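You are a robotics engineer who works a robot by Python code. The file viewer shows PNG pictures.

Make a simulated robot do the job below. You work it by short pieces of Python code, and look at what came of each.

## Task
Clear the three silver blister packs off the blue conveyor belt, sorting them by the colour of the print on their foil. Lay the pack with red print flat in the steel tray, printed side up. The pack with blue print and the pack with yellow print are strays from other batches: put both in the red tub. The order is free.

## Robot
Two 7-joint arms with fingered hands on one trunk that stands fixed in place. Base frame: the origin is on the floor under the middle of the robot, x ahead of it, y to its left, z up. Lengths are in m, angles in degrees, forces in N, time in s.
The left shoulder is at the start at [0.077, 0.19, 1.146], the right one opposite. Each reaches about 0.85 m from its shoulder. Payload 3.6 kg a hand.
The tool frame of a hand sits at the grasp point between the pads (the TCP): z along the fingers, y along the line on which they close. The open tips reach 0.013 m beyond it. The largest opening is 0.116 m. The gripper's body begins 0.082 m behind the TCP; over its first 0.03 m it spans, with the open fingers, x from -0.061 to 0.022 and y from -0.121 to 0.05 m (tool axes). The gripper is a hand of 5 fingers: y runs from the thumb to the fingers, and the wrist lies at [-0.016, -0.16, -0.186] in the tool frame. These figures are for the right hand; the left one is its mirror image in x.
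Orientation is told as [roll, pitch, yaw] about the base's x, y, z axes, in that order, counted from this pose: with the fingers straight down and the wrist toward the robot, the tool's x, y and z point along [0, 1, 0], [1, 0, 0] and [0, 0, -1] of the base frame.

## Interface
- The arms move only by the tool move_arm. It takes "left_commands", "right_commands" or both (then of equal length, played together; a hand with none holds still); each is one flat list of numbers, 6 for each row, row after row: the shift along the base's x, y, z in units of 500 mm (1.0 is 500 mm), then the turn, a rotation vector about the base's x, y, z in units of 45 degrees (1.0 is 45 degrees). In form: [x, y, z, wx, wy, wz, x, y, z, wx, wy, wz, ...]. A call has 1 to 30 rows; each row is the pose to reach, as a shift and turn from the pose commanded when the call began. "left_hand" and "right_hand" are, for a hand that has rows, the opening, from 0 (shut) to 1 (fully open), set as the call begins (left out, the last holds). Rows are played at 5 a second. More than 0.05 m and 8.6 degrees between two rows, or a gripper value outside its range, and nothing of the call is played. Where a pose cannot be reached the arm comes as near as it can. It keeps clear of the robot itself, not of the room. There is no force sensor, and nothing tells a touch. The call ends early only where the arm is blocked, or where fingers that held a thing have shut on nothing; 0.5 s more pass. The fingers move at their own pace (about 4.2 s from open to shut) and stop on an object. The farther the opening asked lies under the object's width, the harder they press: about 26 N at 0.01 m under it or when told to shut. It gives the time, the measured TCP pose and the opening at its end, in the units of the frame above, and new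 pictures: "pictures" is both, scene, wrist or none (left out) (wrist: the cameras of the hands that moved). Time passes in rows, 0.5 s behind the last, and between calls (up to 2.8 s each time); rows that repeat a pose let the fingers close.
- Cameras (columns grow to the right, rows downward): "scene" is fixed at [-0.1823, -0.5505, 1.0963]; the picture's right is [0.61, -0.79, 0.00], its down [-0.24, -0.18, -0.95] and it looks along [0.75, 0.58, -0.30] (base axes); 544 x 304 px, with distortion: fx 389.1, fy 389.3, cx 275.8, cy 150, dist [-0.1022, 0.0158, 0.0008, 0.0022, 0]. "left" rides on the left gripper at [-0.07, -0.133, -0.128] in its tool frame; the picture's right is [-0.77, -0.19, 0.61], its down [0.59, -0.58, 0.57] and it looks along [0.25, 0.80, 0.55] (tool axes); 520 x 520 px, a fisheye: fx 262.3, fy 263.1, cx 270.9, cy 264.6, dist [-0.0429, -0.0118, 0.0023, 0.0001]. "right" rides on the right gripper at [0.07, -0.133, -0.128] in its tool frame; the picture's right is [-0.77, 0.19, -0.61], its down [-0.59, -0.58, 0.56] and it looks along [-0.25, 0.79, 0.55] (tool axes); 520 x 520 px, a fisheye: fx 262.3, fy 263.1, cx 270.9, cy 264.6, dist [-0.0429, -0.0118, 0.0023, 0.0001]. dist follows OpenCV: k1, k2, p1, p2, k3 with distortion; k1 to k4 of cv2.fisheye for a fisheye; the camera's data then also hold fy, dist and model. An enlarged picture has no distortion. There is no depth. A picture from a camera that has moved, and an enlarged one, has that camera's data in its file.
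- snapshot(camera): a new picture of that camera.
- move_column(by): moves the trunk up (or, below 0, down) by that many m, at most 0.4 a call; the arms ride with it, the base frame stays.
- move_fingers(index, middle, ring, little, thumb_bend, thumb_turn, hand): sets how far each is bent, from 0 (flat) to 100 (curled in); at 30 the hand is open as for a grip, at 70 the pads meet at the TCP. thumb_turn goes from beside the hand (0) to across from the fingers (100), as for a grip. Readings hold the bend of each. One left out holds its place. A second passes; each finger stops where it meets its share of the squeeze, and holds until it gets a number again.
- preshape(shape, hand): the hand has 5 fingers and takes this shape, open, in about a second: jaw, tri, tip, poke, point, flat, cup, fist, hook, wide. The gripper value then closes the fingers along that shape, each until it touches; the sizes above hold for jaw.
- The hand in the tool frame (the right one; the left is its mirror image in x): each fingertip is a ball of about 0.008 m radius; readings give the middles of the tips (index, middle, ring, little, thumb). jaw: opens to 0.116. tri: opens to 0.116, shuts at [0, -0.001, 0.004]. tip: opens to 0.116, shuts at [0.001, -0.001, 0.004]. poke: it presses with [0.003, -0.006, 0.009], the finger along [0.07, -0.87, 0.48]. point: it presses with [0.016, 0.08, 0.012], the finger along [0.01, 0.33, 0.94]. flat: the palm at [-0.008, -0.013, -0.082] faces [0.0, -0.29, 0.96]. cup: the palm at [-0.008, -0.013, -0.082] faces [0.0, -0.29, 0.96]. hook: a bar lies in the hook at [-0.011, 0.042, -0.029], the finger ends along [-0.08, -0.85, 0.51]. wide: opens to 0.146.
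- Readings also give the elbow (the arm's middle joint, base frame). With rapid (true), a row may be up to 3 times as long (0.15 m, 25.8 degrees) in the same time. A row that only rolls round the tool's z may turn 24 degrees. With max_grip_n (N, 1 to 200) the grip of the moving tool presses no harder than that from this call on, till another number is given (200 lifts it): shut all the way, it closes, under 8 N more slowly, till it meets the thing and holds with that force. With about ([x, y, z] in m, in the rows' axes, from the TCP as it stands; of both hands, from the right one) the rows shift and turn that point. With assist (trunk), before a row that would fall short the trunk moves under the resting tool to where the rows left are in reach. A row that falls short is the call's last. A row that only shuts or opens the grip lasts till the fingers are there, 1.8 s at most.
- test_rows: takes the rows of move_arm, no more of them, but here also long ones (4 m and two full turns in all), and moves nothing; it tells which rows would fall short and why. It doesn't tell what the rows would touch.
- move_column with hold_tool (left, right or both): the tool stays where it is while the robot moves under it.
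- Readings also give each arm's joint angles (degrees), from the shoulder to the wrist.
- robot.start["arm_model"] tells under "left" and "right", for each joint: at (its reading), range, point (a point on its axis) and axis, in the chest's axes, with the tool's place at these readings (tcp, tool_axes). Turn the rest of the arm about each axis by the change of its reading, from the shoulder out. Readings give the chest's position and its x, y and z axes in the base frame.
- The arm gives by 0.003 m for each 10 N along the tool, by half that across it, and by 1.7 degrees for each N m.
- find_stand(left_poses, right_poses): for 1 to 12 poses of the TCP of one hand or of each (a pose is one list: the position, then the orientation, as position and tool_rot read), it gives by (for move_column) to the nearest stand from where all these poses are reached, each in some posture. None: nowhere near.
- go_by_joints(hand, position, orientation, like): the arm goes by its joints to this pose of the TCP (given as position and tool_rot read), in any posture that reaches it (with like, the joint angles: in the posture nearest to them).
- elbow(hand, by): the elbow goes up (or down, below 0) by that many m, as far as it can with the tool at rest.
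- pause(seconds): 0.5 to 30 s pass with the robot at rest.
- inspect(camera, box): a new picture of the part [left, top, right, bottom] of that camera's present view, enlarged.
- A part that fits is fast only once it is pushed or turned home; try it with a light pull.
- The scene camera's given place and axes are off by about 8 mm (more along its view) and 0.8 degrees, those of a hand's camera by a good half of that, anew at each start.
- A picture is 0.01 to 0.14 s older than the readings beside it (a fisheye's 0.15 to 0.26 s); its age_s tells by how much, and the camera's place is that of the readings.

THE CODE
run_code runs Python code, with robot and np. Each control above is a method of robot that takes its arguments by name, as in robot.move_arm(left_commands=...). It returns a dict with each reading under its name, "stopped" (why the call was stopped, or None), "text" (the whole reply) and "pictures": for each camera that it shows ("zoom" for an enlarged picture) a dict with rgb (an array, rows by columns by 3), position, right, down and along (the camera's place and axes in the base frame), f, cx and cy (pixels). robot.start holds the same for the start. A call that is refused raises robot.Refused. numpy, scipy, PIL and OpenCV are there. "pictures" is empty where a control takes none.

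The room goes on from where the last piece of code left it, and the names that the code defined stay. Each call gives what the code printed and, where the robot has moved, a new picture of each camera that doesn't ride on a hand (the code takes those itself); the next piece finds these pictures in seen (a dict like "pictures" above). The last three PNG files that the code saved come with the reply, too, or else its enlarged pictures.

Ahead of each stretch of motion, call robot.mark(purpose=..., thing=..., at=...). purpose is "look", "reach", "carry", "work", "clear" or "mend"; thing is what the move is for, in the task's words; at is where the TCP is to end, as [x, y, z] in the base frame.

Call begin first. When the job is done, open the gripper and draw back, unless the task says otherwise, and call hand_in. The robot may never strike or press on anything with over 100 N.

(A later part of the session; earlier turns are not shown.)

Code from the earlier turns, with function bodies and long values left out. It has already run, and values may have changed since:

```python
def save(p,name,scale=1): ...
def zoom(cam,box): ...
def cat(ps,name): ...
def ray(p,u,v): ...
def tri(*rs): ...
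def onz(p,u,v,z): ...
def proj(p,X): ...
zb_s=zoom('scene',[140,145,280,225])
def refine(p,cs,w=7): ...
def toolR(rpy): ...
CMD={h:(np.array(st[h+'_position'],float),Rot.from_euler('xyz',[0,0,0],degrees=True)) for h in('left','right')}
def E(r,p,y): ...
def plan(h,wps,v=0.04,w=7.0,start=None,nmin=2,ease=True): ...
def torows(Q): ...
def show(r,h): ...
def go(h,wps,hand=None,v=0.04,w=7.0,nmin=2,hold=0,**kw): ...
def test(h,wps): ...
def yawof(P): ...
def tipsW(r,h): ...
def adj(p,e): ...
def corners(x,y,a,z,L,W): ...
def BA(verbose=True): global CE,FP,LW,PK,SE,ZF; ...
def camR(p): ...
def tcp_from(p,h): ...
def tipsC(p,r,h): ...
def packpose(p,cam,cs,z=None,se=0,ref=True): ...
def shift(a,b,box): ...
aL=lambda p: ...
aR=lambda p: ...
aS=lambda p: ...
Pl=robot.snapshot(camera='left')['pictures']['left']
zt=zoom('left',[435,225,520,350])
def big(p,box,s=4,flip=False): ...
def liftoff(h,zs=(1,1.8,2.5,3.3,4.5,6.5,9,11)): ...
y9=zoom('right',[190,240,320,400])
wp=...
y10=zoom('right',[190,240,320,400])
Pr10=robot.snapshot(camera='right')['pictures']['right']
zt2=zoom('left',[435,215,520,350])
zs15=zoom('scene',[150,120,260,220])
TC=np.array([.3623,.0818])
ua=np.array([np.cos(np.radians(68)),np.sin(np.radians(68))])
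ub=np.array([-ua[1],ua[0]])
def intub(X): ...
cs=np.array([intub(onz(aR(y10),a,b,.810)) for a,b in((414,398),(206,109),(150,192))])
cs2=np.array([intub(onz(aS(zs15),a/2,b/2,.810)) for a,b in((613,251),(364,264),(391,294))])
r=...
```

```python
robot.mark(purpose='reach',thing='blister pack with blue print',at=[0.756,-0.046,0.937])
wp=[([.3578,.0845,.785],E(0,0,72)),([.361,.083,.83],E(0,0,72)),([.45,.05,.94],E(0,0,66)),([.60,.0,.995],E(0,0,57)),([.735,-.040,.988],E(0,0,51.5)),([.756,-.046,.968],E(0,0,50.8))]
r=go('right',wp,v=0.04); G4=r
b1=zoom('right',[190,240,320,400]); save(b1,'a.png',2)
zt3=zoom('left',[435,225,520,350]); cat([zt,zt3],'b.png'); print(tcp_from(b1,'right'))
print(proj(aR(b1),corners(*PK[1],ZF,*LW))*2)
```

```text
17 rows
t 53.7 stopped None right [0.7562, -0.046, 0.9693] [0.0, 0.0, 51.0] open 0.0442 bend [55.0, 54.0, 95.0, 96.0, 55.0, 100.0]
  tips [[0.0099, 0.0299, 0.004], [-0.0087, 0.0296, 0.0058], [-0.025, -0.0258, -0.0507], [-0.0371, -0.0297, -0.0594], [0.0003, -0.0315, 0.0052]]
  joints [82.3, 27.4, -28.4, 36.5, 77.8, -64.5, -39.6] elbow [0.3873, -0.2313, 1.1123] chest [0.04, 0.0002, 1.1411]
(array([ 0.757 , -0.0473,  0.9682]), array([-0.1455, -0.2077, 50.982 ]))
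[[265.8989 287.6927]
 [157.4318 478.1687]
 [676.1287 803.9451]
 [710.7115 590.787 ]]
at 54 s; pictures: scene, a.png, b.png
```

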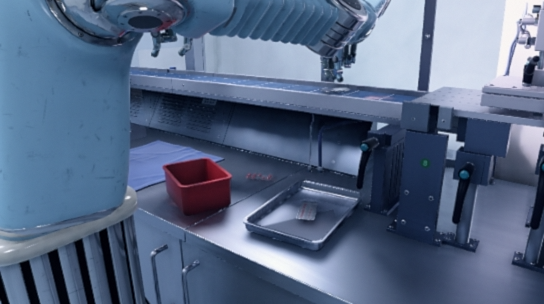

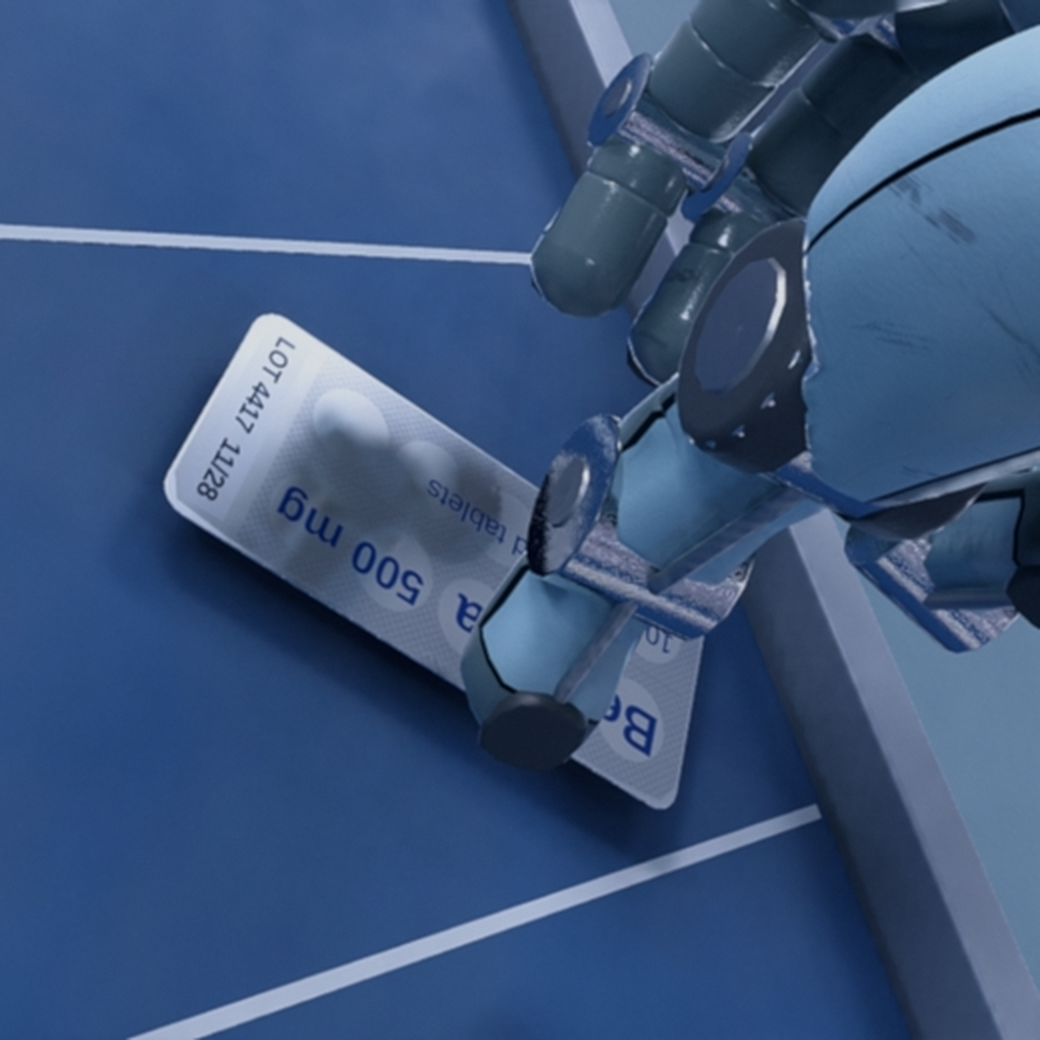

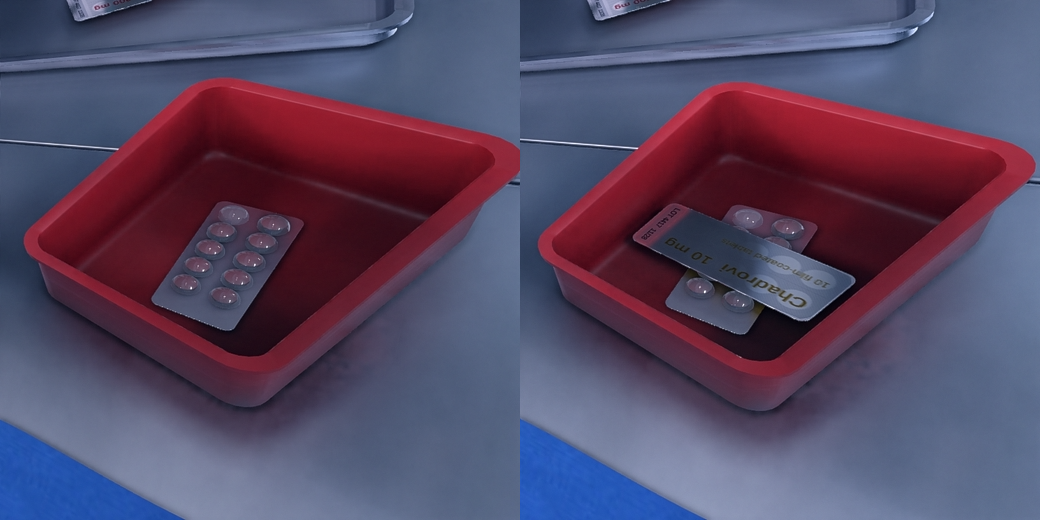

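```python
Q3=np.array([onz(aR(b1),a/2,b/2,ZF) for a,b in((671,816),(267,305),(158,494))]); cb=(Q3[0]+Q3[1])/2
yw=np.degrees(np.arctan2(*(Q3[0]-Q3[2])[[1,0]]))+90
print(cb,np.linalg.norm(Q3[0]-Q3[2]),np.linalg.norm(Q3[1]-Q3[2]),yw)
t_,e_=tcp_from(b1,'right')
tgt=np.r_[CMD['right'][0][:2]+(cb-t_)[:2]+0.001*np.array([.775,-.63]),0.9365]; print(tgt)
robot.mark(purpose='reach',thing='blister pack with blue print',at=tgt.round(3).tolist())
r=go('right',[(tgt,E(0,0,50.8+yw-e_[2]))],v=0.012)
u,v=proj(aL(Pl),tgt)[0]
b2=zoom('right',[190,240,320,400]); print(tcp_from(b2,'right'))
r=robot.move_arm(right_commands=[0]*6,right_hand=0.0,max_grip_n=1.3); show(r,'right')
b3=zoom('right',[190,240,320,400]); bl3=zoom('left',[int(u-22),int(v-22),int(u+22),int(v+22)]); bs3=zoom('scene',[310,72,360,106])
cat([b2,b3,bl3],'a.png'); save(bs3,'b.png',2)
```

```text
[ 0.756  -0.0471  0.934 ] 0.08283966510836954 0.035384441052275145 50.716240547182274
[ 0.7558 -0.0464  0.9365]
5 rows
t 54.9 stopped None right [0.7565, -0.0462, 0.9385] [-0.1, -0.1, 50.5] open 0.0445 bend [55.0, 54.0, 95.0, 96.0, 55.0, 100.0]
  tips [[0.0099, 0.0299, 0.004], [-0.0087, 0.0296, 0.0058], [-0.025, -0.0258, -0.0507], [-0.0371, -0.0297, -0.0594], [0.0003, -0.0315, 0.0052]]
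  joints [79.2, 26.7, -28.3, 37.3, 77.0, -61.9, -40.3] elbow [0.385, -0.2338, 1.0901] chest [0.0397, 0.0001, 1.1412]
(array([ 0.7567, -0.0485,  0.9393]), array([-0.3836, -0.2416, 50.4219]))
t 56.1 stopped None right [0.7571, -0.0466, 0.9387] [0.0, 0.0, 50.6] open 0.0334 bend [59.0, 59.0, 96.0, 97.0, 59.0, 100.0]
  tips [[0.01, 0.0247, 0.0037], [-0.0088, 0.0242, 0.0053], [-0.0241, -0.0259, -0.0531], [-0.0371, -0.0292, -0.0615], [-0.0003, -0.0243, 0.004]]
  joints [79.2, 26.6, -28.3, 37.3, 77.1, -61.9, -40.4] elbow [0.3843, -0.2321, 1.0902] chest [0.0397, 0.0002, 1.1411]
at 56 s; pictures: scene, a.png, b.png
```

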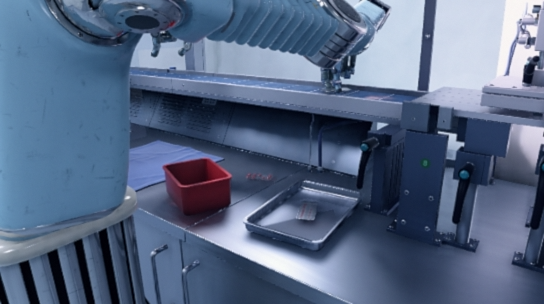

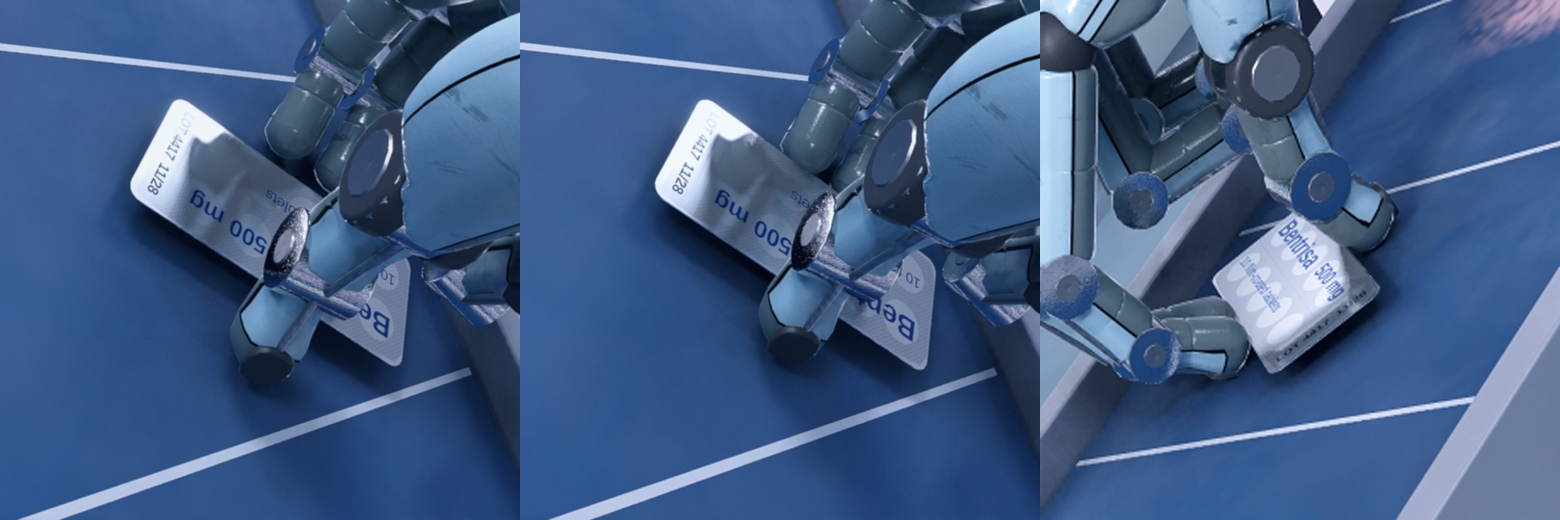

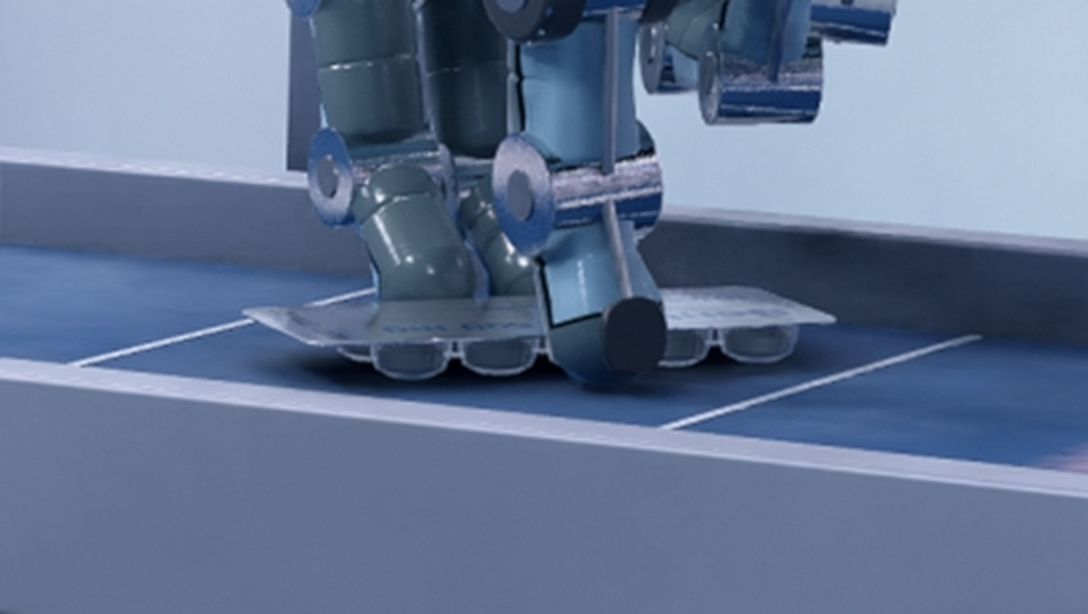

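```python
robot.mark(purpose='carry',thing='blister pack with blue print',at=[0.360,0.068,0.757])
r=liftoff('right')
b4=zoom('right',[190,240,320,400]); bs4=zoom('scene',[310,72,360,106]); b5=zoom('right',[190,240,320,400])
cat([b3,b4,b5],'a.png'); save(bs4,'b.png',2)
print(shift(b3,b4,[145,115,240,240]),shift(b3,b4,[355,300,410,365]),shift(b4,b5,[145,115,240,240]))
TI=np.array([onz(aL(zt3),a,b,.791) for a,b in((202,87),(500,153),(246,370),(26,248))]); print(TI,TI.mean(0))
```

```text
t 58.2 stopped stopped in row 8 (right hand): the held thing left the tool; the commanded pose is now the measured one right [0.7572, -0.0467, 0.9494] [0.0, 0.2, 50.5] open 0.0202 bend [63.0, 65.0, 95.0, 96.0, 61.0, 100.0]
  tips [[0.01, 0.018, 0.004], [-0.0095, 0.0167, 0.0039], [-0.0261, -0.0264, -0.0512], [-0.0375, -0.0287, -0.06], [-0.0002, -0.0169, 0.0042]]
  joints [80.0, 27.0, -28.2, 37.6, 76.8, -62.9, -39.5] elbow [0.3876, -0.2359, 1.0961] chest [0.04, 0.0002, 1.1411]
(-17.76, 15.57, 0.81) (-25.76, 15.72, 0.96) (-0.47, 0.73, 0.95)
[[ 0.3861 -0.001   0.791 ]
 [ 0.2888  0.0364  0.791 ]
 [ 0.3434  0.1716  0.791 ]
 [ 0.4391  0.1322  0.791 ]] [0.3644 0.0848 0.791 ]
at 59 s; pictures: scene, a.png, b.png
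```

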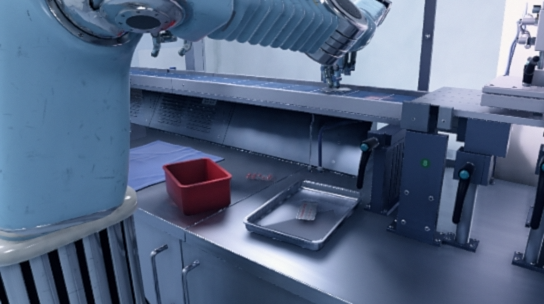

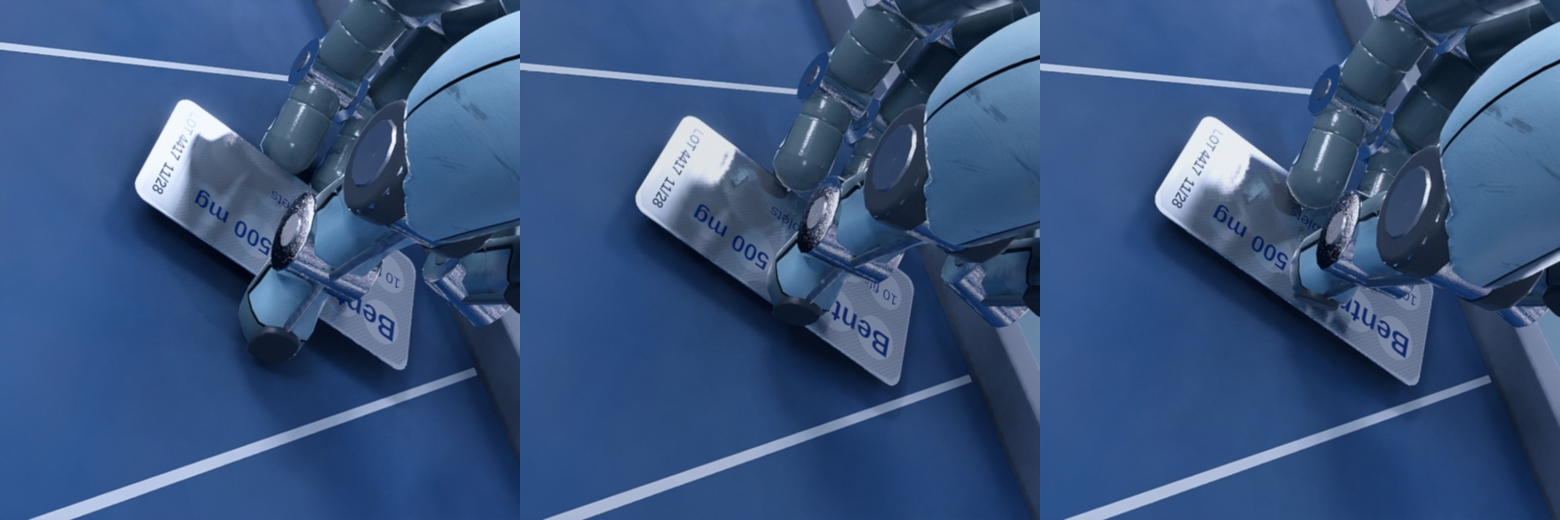

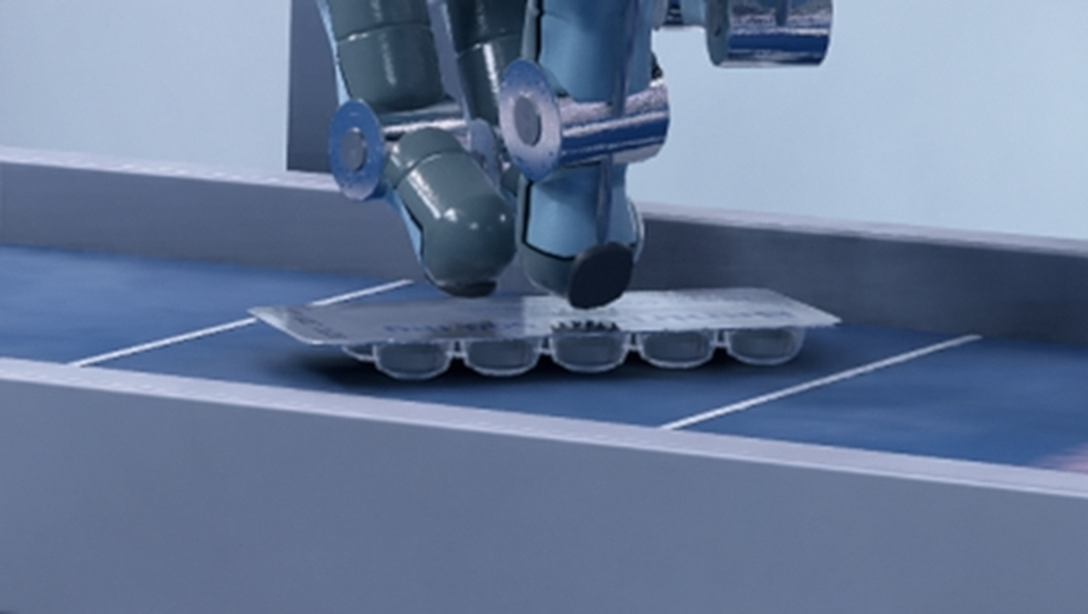

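```python
CMD['right']=(np.array([0.7565,-0.0465,0.9483]),E(0,0.1,50.5))
robot.mark(purpose='mend',thing='blister pack with blue print',at=[0.756,-0.046,0.937])
r=robot.move_arm(right_commands=[0]*6,right_hand=0.38); show(r,'right')
r=go('right',[([0.7556,-0.0455,0.9365],E(0,0,50.8))],v=0.008)
b6=zoom('right',[190,240,320,400]); bs6=zoom('scene',[310,72,360,106])
r=robot.move_arm(right_commands=[0]*6,right_hand=0.295,max_grip_n=1.3); show(r,'right')
b7=zoom('right',[190,240,320,400]); bs7=zoom('scene',[310,72,360,106]); bl7=zoom('left',[int(u-22),int(v-22),int(u+22),int(v+22)])
cat([b6,b7,bl7],'a.png'); cat([bs3,bs6,bs7],'b.png')
print(shift(bs3,bs7,[345,15,420,70]),shift(bs3,bs7,[275,130,340,195]),shift(bs3,bs7,[150,55,235,145]))
```

```text
t 59.9 stopped None right [0.7572, -0.0466, 0.9494] [0.0, 0.2, 50.5] open 0.0434 bend [55.0, 55.0, 95.0, 96.0, 55.0, 100.0]
  tips [[0.0089, 0.0291, 0.0048], [-0.01, 0.0303, 0.0038], [-0.0261, -0.0264, -0.0512], [-0.0375, -0.0287, -0.06], [-0.0003, -0.0302, 0.0052]]
  joints [80.0, 27.0, -28.2, 37.6, 76.8, -62.8, -39.5] elbow [0.3876, -0.2359, 1.0961] chest [0.04, 0.0002, 1.1411]
4 rows
t 61.0 stopped None right [0.7554, -0.0462, 0.9381] [-0.1, -0.1, 50.4] open 0.043 bend [55.0, 55.0, 95.0, 96.0, 55.0, 100.0]
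  tips [[0.0091, 0.029, 0.0051], [-0.01, 0.0303, 0.0038], [-0.0261, -0.0264, -0.0512], [-0.0375, -0.0287, -0.06], [-0.0003, -0.0302, 0.0052]]
  joints [78.8, 26.7, -28.1, 38.1, 76.7, -61.9, -39.8] elbow [0.3833, -0.2366, 1.089] chest [0.0397, 0.0001, 1.1412]
t 61.7 stopped None right [0.7556, -0.0458, 0.9384] [-0.1, -0.2, 50.4] open 0.0419 bend [56.0, 55.0, 96.0, 97.0, 56.0, 100.0]
  tips [[0.0083, 0.0297, 0.0053], [-0.0088, 0.0296, 0.0039], [-0.0252, -0.0269, -0.0531], [-0.0371, -0.0294, -0.0619], [-0.0001, -0.0282, 0.0046]]
  joints [78.8, 26.8, -28.0, 38.2, 76.7, -61.9, -39.8] elbow [0.3806, -0.2347, 1.0917] chest [0.0397, 0.0002, 1.1411]
(-1.15, -0.99, 0.98) (3.06, 1.94, 0.98) (-5.68, -4.05, 0.81)
at 62 s; pictures: scene, a.png, b.png
```

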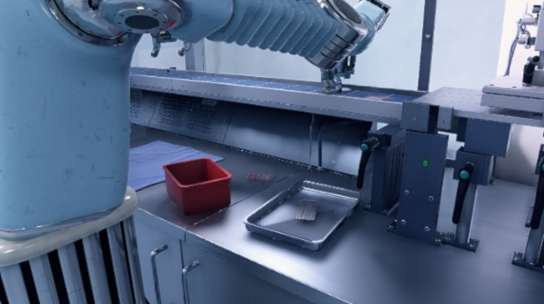

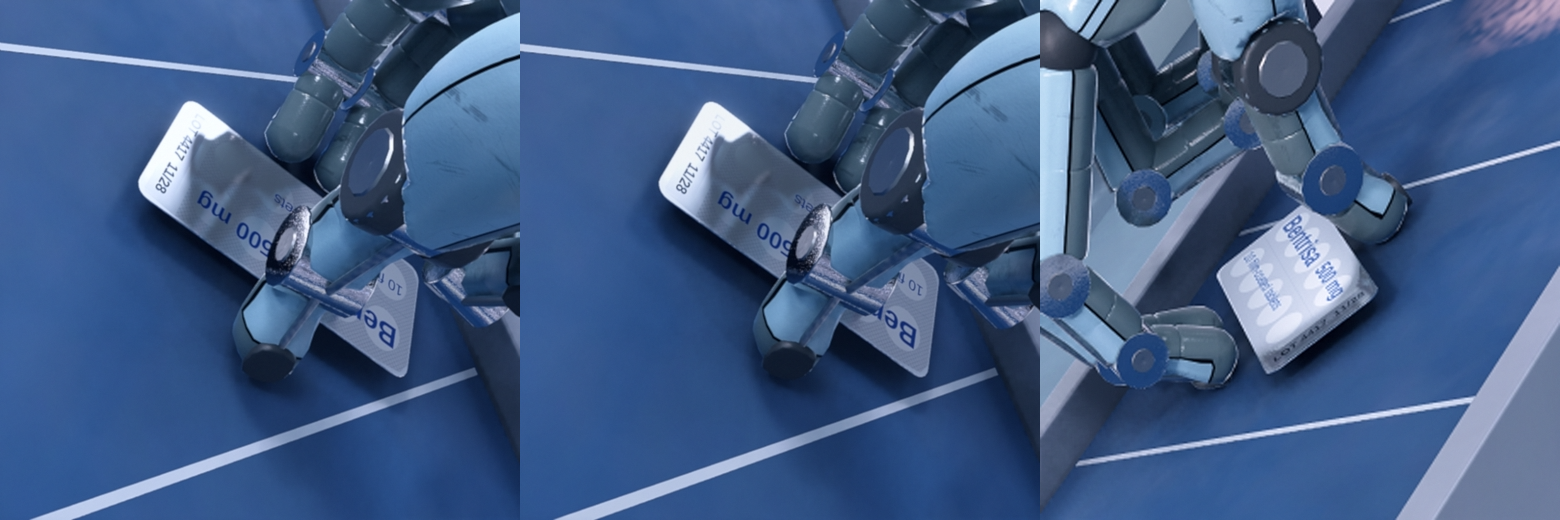

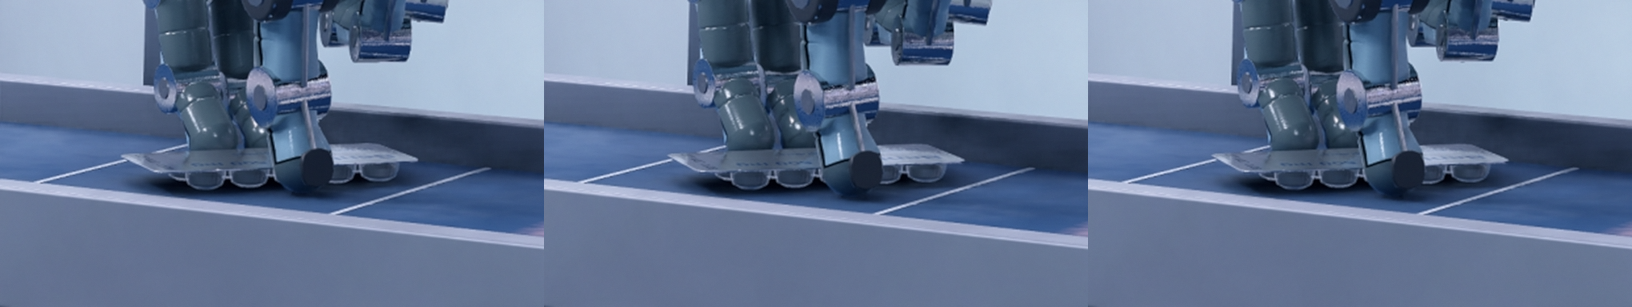

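```python
r=liftoff('right',zs=(0.8,1.3,1.5))
b8=zoom('right',[190,240,320,400]); bs8=zoom('scene',[310,72,360,106]); bl8=zoom('left',[int(u-22),int(v-22),int(u+22),int(v+22)]); b8b=zoom('right',[190,240,320,400])
cat([b8,b8b,bl8],'a.png'); cat([bs3,bs8],'b.png')
print(shift(bs3,bs8,[345,15,420,70]),shift(bs3,bs8,[275,130,340,195]),shift(bs3,bs8,[150,55,235,145]))
```

```text
t 62.5 stopped None right [0.7553, -0.0458, 0.9383] [-0.1, 0.0, 50.4] open 0.0415 bend [56.0, 55.0, 96.0, 97.0, 56.0, 100.0]
  tips [[0.0085, 0.0275, 0.0039], [-0.0088, 0.0296, 0.0039], [-0.0261, -0.0273, -0.0541], [-0.0371, -0.0294, -0.0619], [-0.0001, -0.0282, 0.0046]]
  joints [78.8, 26.8, -28.1, 38.4, 76.6, -62.0, -39.6] elbow [0.3806, -0.2347, 1.0917] chest [0.0398, 0.0002, 1.1411]
(-0.07, -2.92, 0.95) (1.39, 1.96, 0.98) (-6.02, -3.69, 0.82)
at 63 s; pictures: scene, a.png, b.png
```

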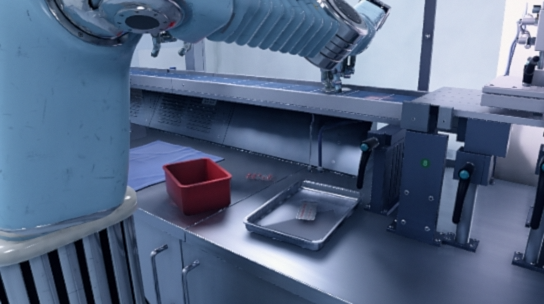

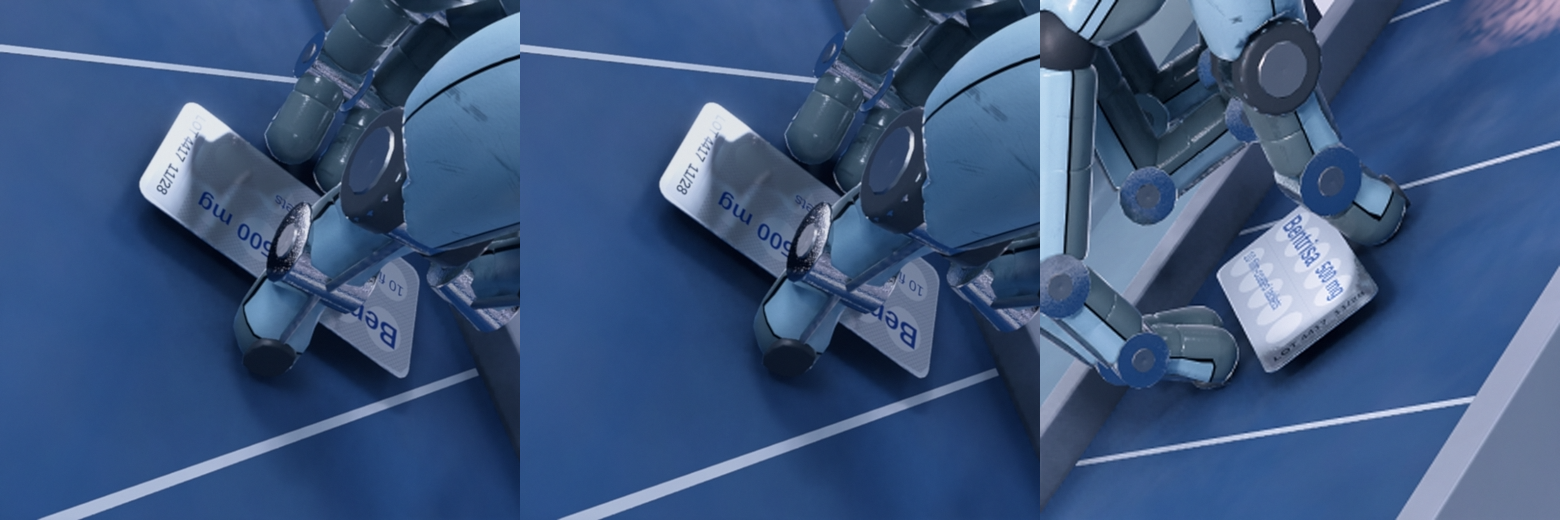

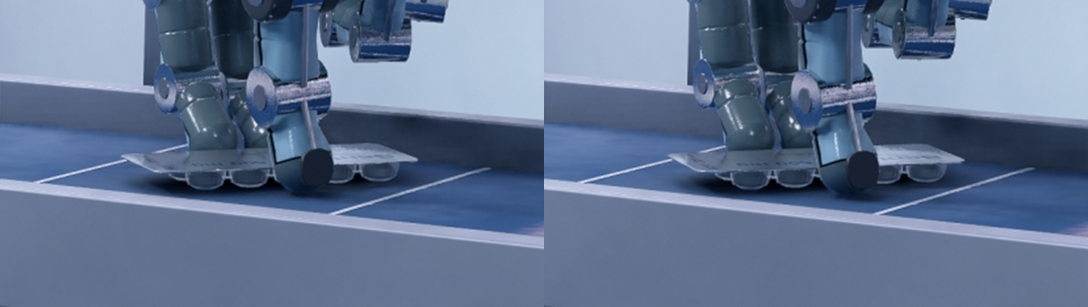

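```python
Q=np.array([[0,0,-.0003,0,0,0],[0,0,-.0006,0,0,0]]); CMD['right']=(CMD['right'][0]+Q[-1,:3],CMD['right'][1])
r=robot.move_arm(right_commands=torows(Q),right_hand=0.293,max_grip_n=20); show(r,'right')
b9=zoom('right',[190,240,320,400]); bs9=zoom('scene',[310,72,360,106]); bl9=zoom('left',[int(u-22),int(v-22),int(u+22),int(v+22)]); b9b=zoom('right',[190,240,320,400])
cat([b3,b9b,bl9],'a.png'); cat([bs3,bs9],'b.png')
print(shift(bs3,bs9,[345,15,420,70]),shift(bs3,bs9,[275,130,340,195]),shift(bs3,bs9,[150,55,235,145]))
```

```text
t 63.4 stopped None right [0.7565, -0.0454, 0.9434] [-0.2, -0.2, 50.4] open 0.0262 bend [60.0, 61.0, 100.0, 100.0, 60.0, 100.0]
  tips [[0.0092, 0.0225, 0.0041], [-0.009, 0.0209, 0.0039], [-0.0254, -0.0265, -0.0596], [-0.0369, -0.0277, -0.0677], [-0.0005, -0.0213, 0.0043]]
  joints [79.1, 26.8, -28.1, 38.2, 76.6, -62.0, -39.6] elbow [0.3838, -0.2356, 1.0916] chest [0.0391, 0.0003, 1.1413]
Traceback (most recent call last):
  File "code42", line 6, in <module>
    print(shift(bs3,bs9,[345,15,420,70]),shift(bs3,bs9,[275,130,340,195]),shift(bs3,bs9,[150,55,235,145]))
          ~~~~~^^^^^^^^^^^^^^^^^^^^^^^^^
  File "code23", line 11, in shift
    return round(float(x+sub(*m[y,x-1:x+2])-x0),2),round(float(y+sub(*m[y-1:y+2,x])-y0),2),round(mx,2)
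                         ~~~^^^^^^^^^^^^^^^
TypeError: shift.<locals>.sub() missing 1 required positional argument: 'c'
at 63 s; pictures: scene, a.png, b.png
```

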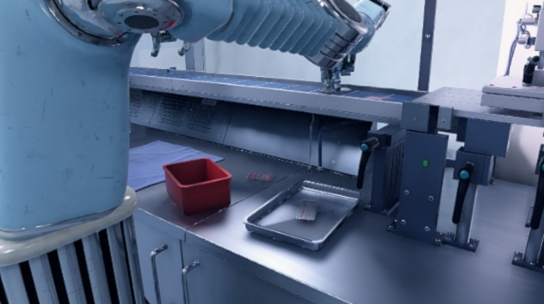

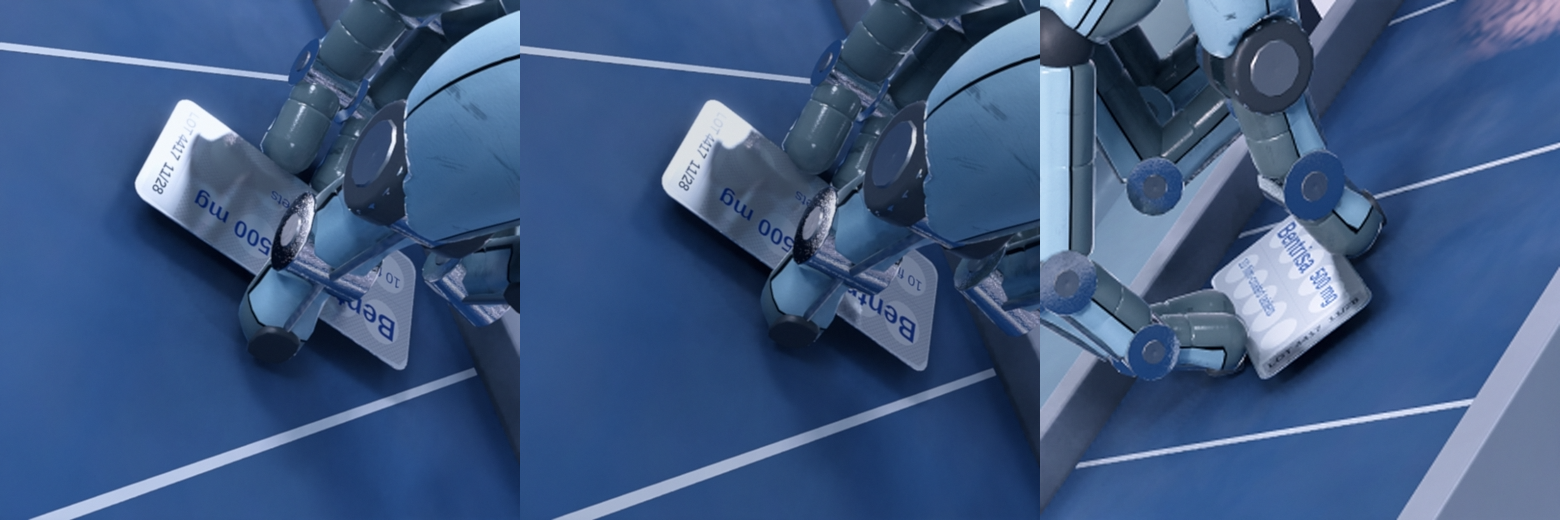

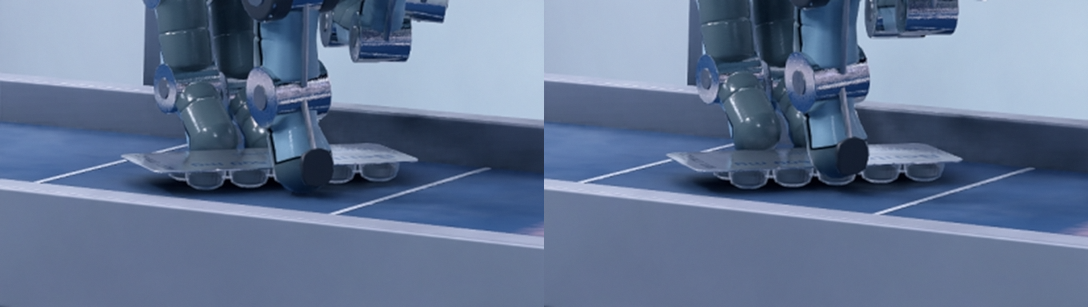

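```python
robot.mark(purpose='mend',thing='blister pack with blue print',at=[0.756,-0.046,0.938])
r=go('right',[([0.7556,-0.0455,0.9379],E(0,0,50.8))],hand=0.37,max_grip_n=3)
b10=zoom('right',[190,240,320,400]); bs10=zoom('scene',[310,72,360,106])
if r['right_opening']>0.039:
    r=robot.move_fingers(index=59.2,middle=59.2,thumb_bend=59.2,hand='right'); show(r,'right')
b11=zoom('right',[190,240,320,400]); bs11=zoom('scene',[310,72,360,106]); bl11=zoom('left',[int(u-22),int(v-22),int(u+22),int(v+22)])
cat([b10,b11,bl11],'a.png'); cat([bs3,bs10,bs11],'b.png')
try: print(shift(bs3,bs11,[345,15,420,70]),shift(bs3,bs11,[275,130,340,195]),shift(bs3,bs11,[150,55,235,145]))
except Exception as e: print(e)
```

```text
3 rows
t 65.1 stopped None right [0.7551, -0.0457, 0.9383] [0.0, 0.1, 50.4] open 0.0442 bend [55.0, 55.0, 95.0, 96.0, 54.0, 100.0]
  tips [[0.0091, 0.0301, 0.0054], [-0.0091, 0.0296, 0.0039], [-0.0247, -0.027, -0.0507], [-0.037, -0.0284, -0.0612], [0.0001, -0.0315, 0.0053]]
  joints [78.8, 26.8, -28.1, 38.3, 76.7, -62.1, -39.7] elbow [0.3843, -0.2331, 1.0903] chest [0.0396, -0.0, 1.1411]
t 66.2 stopped None right [0.7555, -0.0452, 0.938] [0.0, 0.1, 50.4] open 0.0433 bend [55.0, 59.0, 95.0, 96.0, 56.0, 100.0]
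  tips [[0.009, 0.0292, 0.0038], [-0.0098, 0.0241, 0.0039], [-0.0247, -0.027, -0.0507], [-0.037, -0.0284, -0.0612], [-0.0001, -0.0287, 0.0051]]
  joints [78.8, 26.8, -28.1, 38.2, 76.6, -62.1, -39.7] elbow [0.3843, -0.2331, 1.0903] chest [0.0398, 0.0002, 1.1411]
(-2.96, 1.61, 0.97) (-0.89, 2.41, 0.97) (-6.72, -4.05, 0.75)
at 66 s; pictures: scene, a.png, b.png
```

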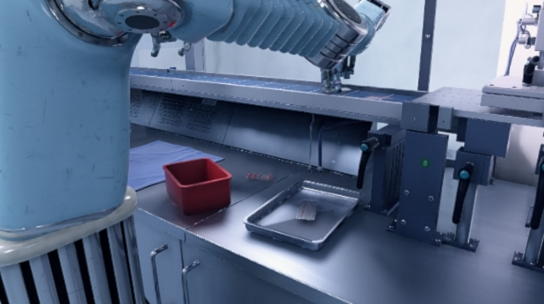

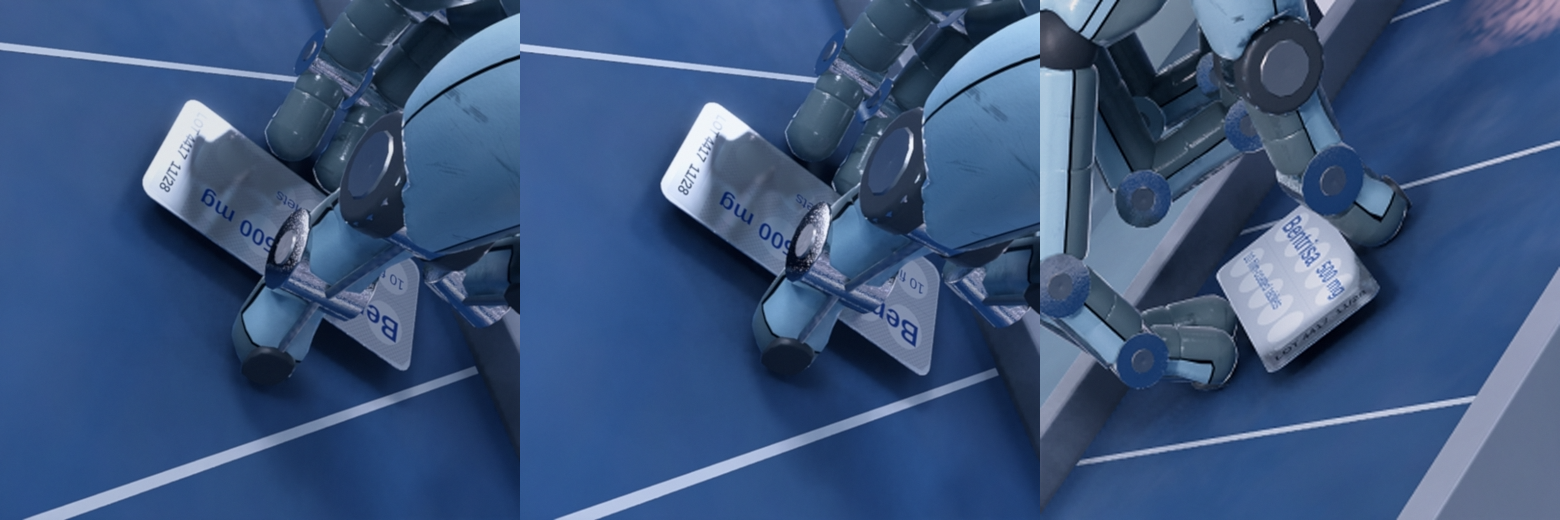

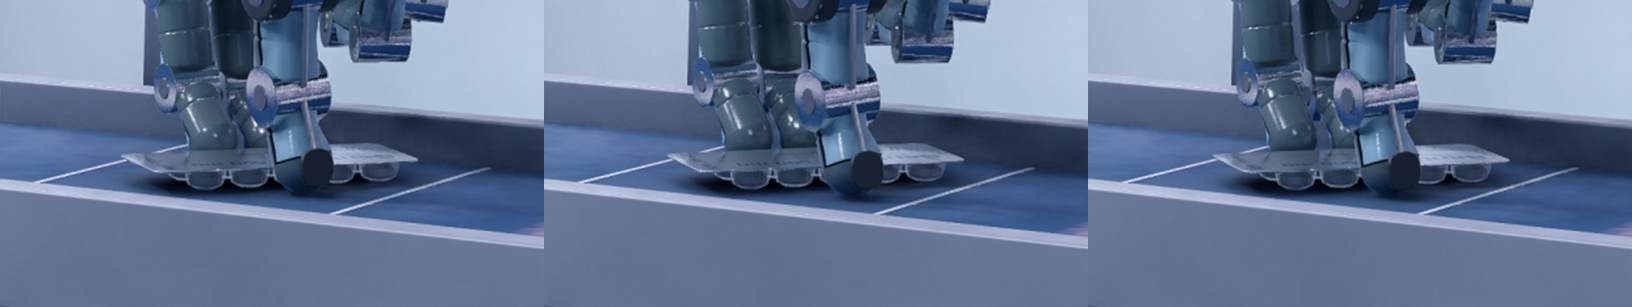

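```python
r=robot.move_arm(right_commands=[0]*6,right_hand=0.0,max_grip_n=1.0); show(r,'right')
b12=zoom('right',[190,240,320,400]); bs12=zoom('scene',[310,72,360,106]); bl12=zoom('left',[int(u-22),int(v-22),int(u+22),int(v+22)]); b12=zoom('right',[190,240,320,400])
cat([b3,b12,bl12],'a.png'); cat([bs3,bs12],'b.png')
try: print(shift(bs3,bs12,[345,15,420,70]),shift(bs3,bs12,[275,130,340,195]),shift(bs3,bs12,[150,55,235,145]))
except Exception as e: print(e)
```

```text
t 67.6 stopped None right [0.7548, -0.047, 0.9394] [0.0, 0.2, 50.4] open 0.0345 bend [60.0, 60.0, 96.0, 97.0, 56.0, 100.0]
  tips [[0.0086, 0.0242, 0.0035], [-0.0095, 0.0225, 0.0056], [-0.0251, -0.0271, -0.0534], [-0.0359, -0.029, -0.0614], [0.0002, -0.0278, 0.004]]
  joints [78.9, 26.8, -28.2, 38.2, 76.6, -62.1, -39.7] elbow [0.3843, -0.2331, 1.0903] chest [0.0397, 0.0001, 1.1411]
(-2.72, -0.01, 0.98) (0.09, 1.7, 0.99) (-2.18, 1.91, 0.93)
at 68 s; pictures: scene, a.png, b.png
```

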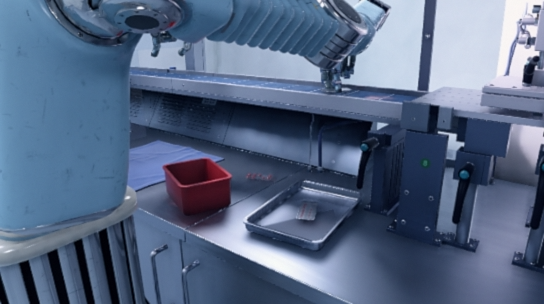

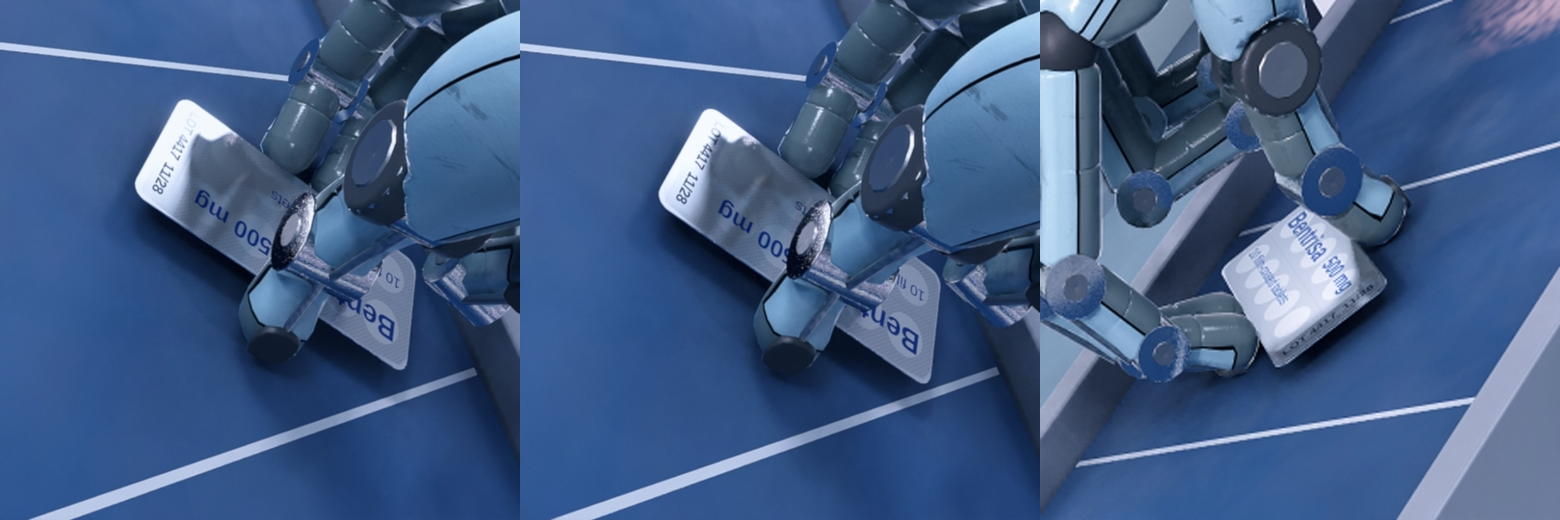

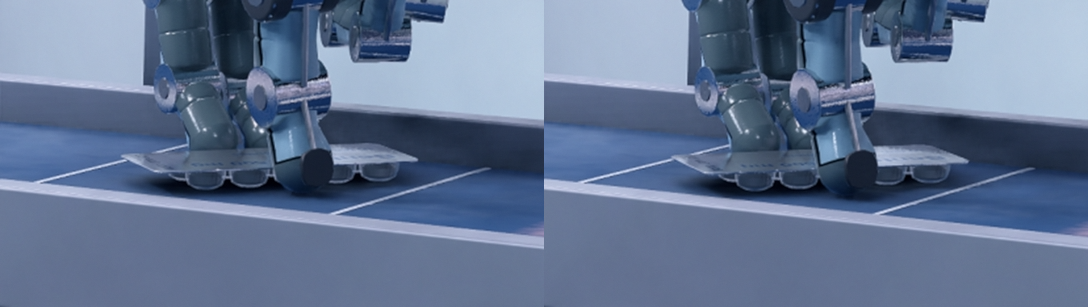

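```python
robot.mark(purpose='carry',thing='blister pack with blue print',at=[0.358,0.070,0.757])
r=liftoff('right',zs=(0.7,1.4,2.3,3.8,6,8.5,10))
b13=zoom('right',[190,240,320,400]); bs13=zoom('scene',[310,72,360,106]); b14=zoom('right',[190,240,320,400])
cat([b12,b13,b14],'a.png'); save(bs13,'b.png',2)
print(shift(b12,b13,[145,115,240,240]),shift(b12,b13,[355,300,410,365]),shift(b13,b14,[145,115,240,240]))
```

```text
t 69.2 stopped None right [0.7552, -0.0455, 0.947] [-0.2, 0.2, 50.6] open 0.0348 bend [59.0, 60.0, 96.0, 97.0, 56.0, 100.0]
  tips [[0.0086, 0.0242, 0.0035], [-0.0095, 0.0225, 0.0056], [-0.0251, -0.0271, -0.0534], [-0.0373, -0.0295, -0.0617], [0.0002, -0.0278, 0.004]]
  joints [79.7, 27.0, -28.1, 38.2, 76.5, -62.9, -39.2] elbow [0.3873, -0.2356, 1.0939] chest [0.04, 0.0002, 1.1411]
(-0.27, -1.19, 0.97) (-1.27, 0.76, 0.96) (0.0, 0.0, 1.0)
at 69 s; pictures: scene, a.png, b.png
```

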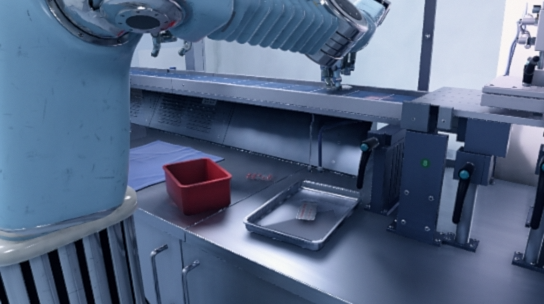

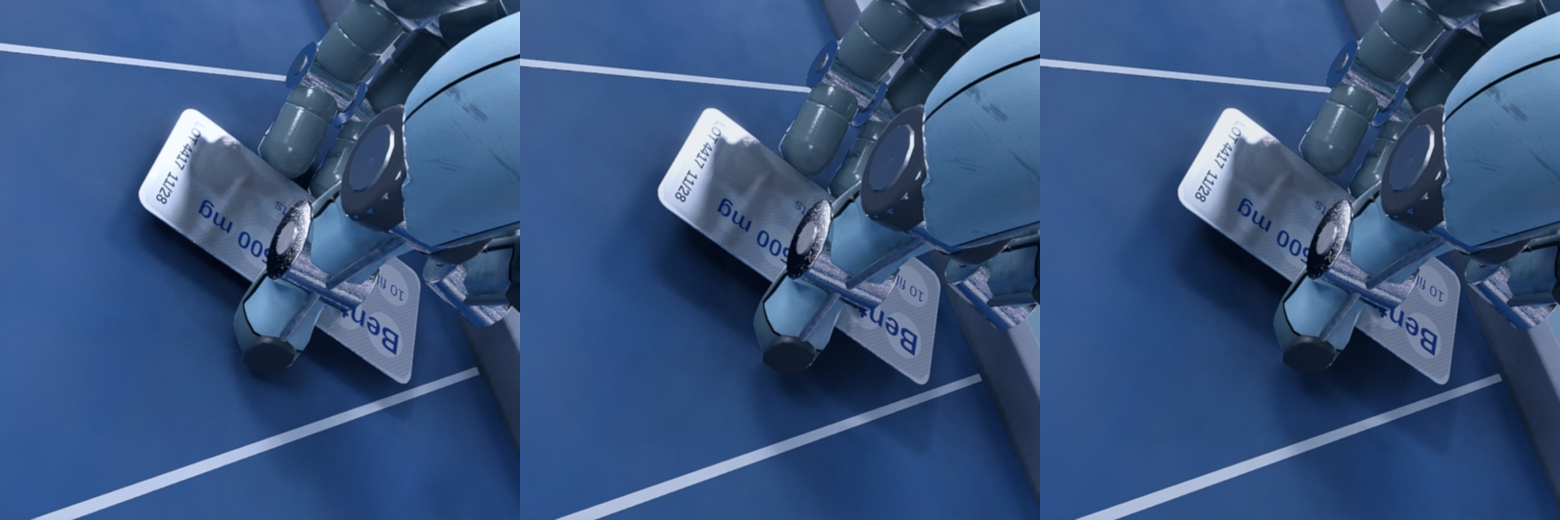

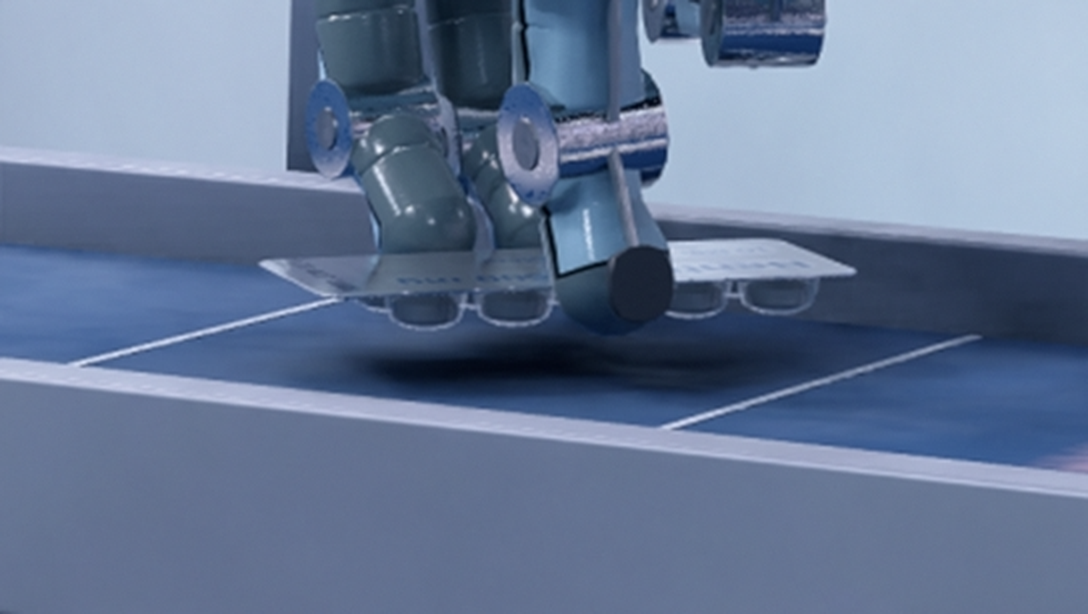

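```python
robot.mark(purpose='carry',thing='blister pack with blue print',at=[0.360,0.077,0.757])
wp=[([.742,-.042,.980],E(0,0,51)),([.59,.0,.985],E(0,0,58)),([.45,.048,.93],E(0,0,66)),([.368,.074,.85],E(0,0,70)),([.360,.077,.815],E(0,0,70))]
r=go('right',wp,v=0.026)
b15=zoom('right',[190,240,320,400]); zt4=zoom('left',[435,215,520,350]); zs17=zoom('scene',[150,120,260,220])
cat([b15,zt4],'a.png'); save(zs17,'b.png',2)
TC=np.array([.3644,.0848])
print(np.array([intub(onz(aR(b15),a,b,.810)) for a,b in((407,388),(190,104),(135,194))]))
```

```text
22 rows
t 74.0 stopped None right [0.3589, 0.0761, 0.8146] [-0.2, 0.2, 70.1] open 0.0348 bend [59.0, 60.0, 96.0, 97.0, 56.0, 100.0]
  tips [[0.0086, 0.0242, 0.0035], [-0.0095, 0.0225, 0.0056], [-0.0251, -0.0271, -0.0534], [-0.0373, -0.0295, -0.0617], [0.0002, -0.0278, 0.004]]
  joints [34.6, 36.4, -47.9, 130.3, 43.3, -63.8, 5.9] elbow [0.2314, -0.3398, 0.9149] chest [0.04, 0.0002, 1.1407]
[[-0.0321 -0.038 ]
 [ 0.0033  0.044 ]
 [-0.0313  0.0447]]
at 74 s; pictures: scene, a.png, b.png
```

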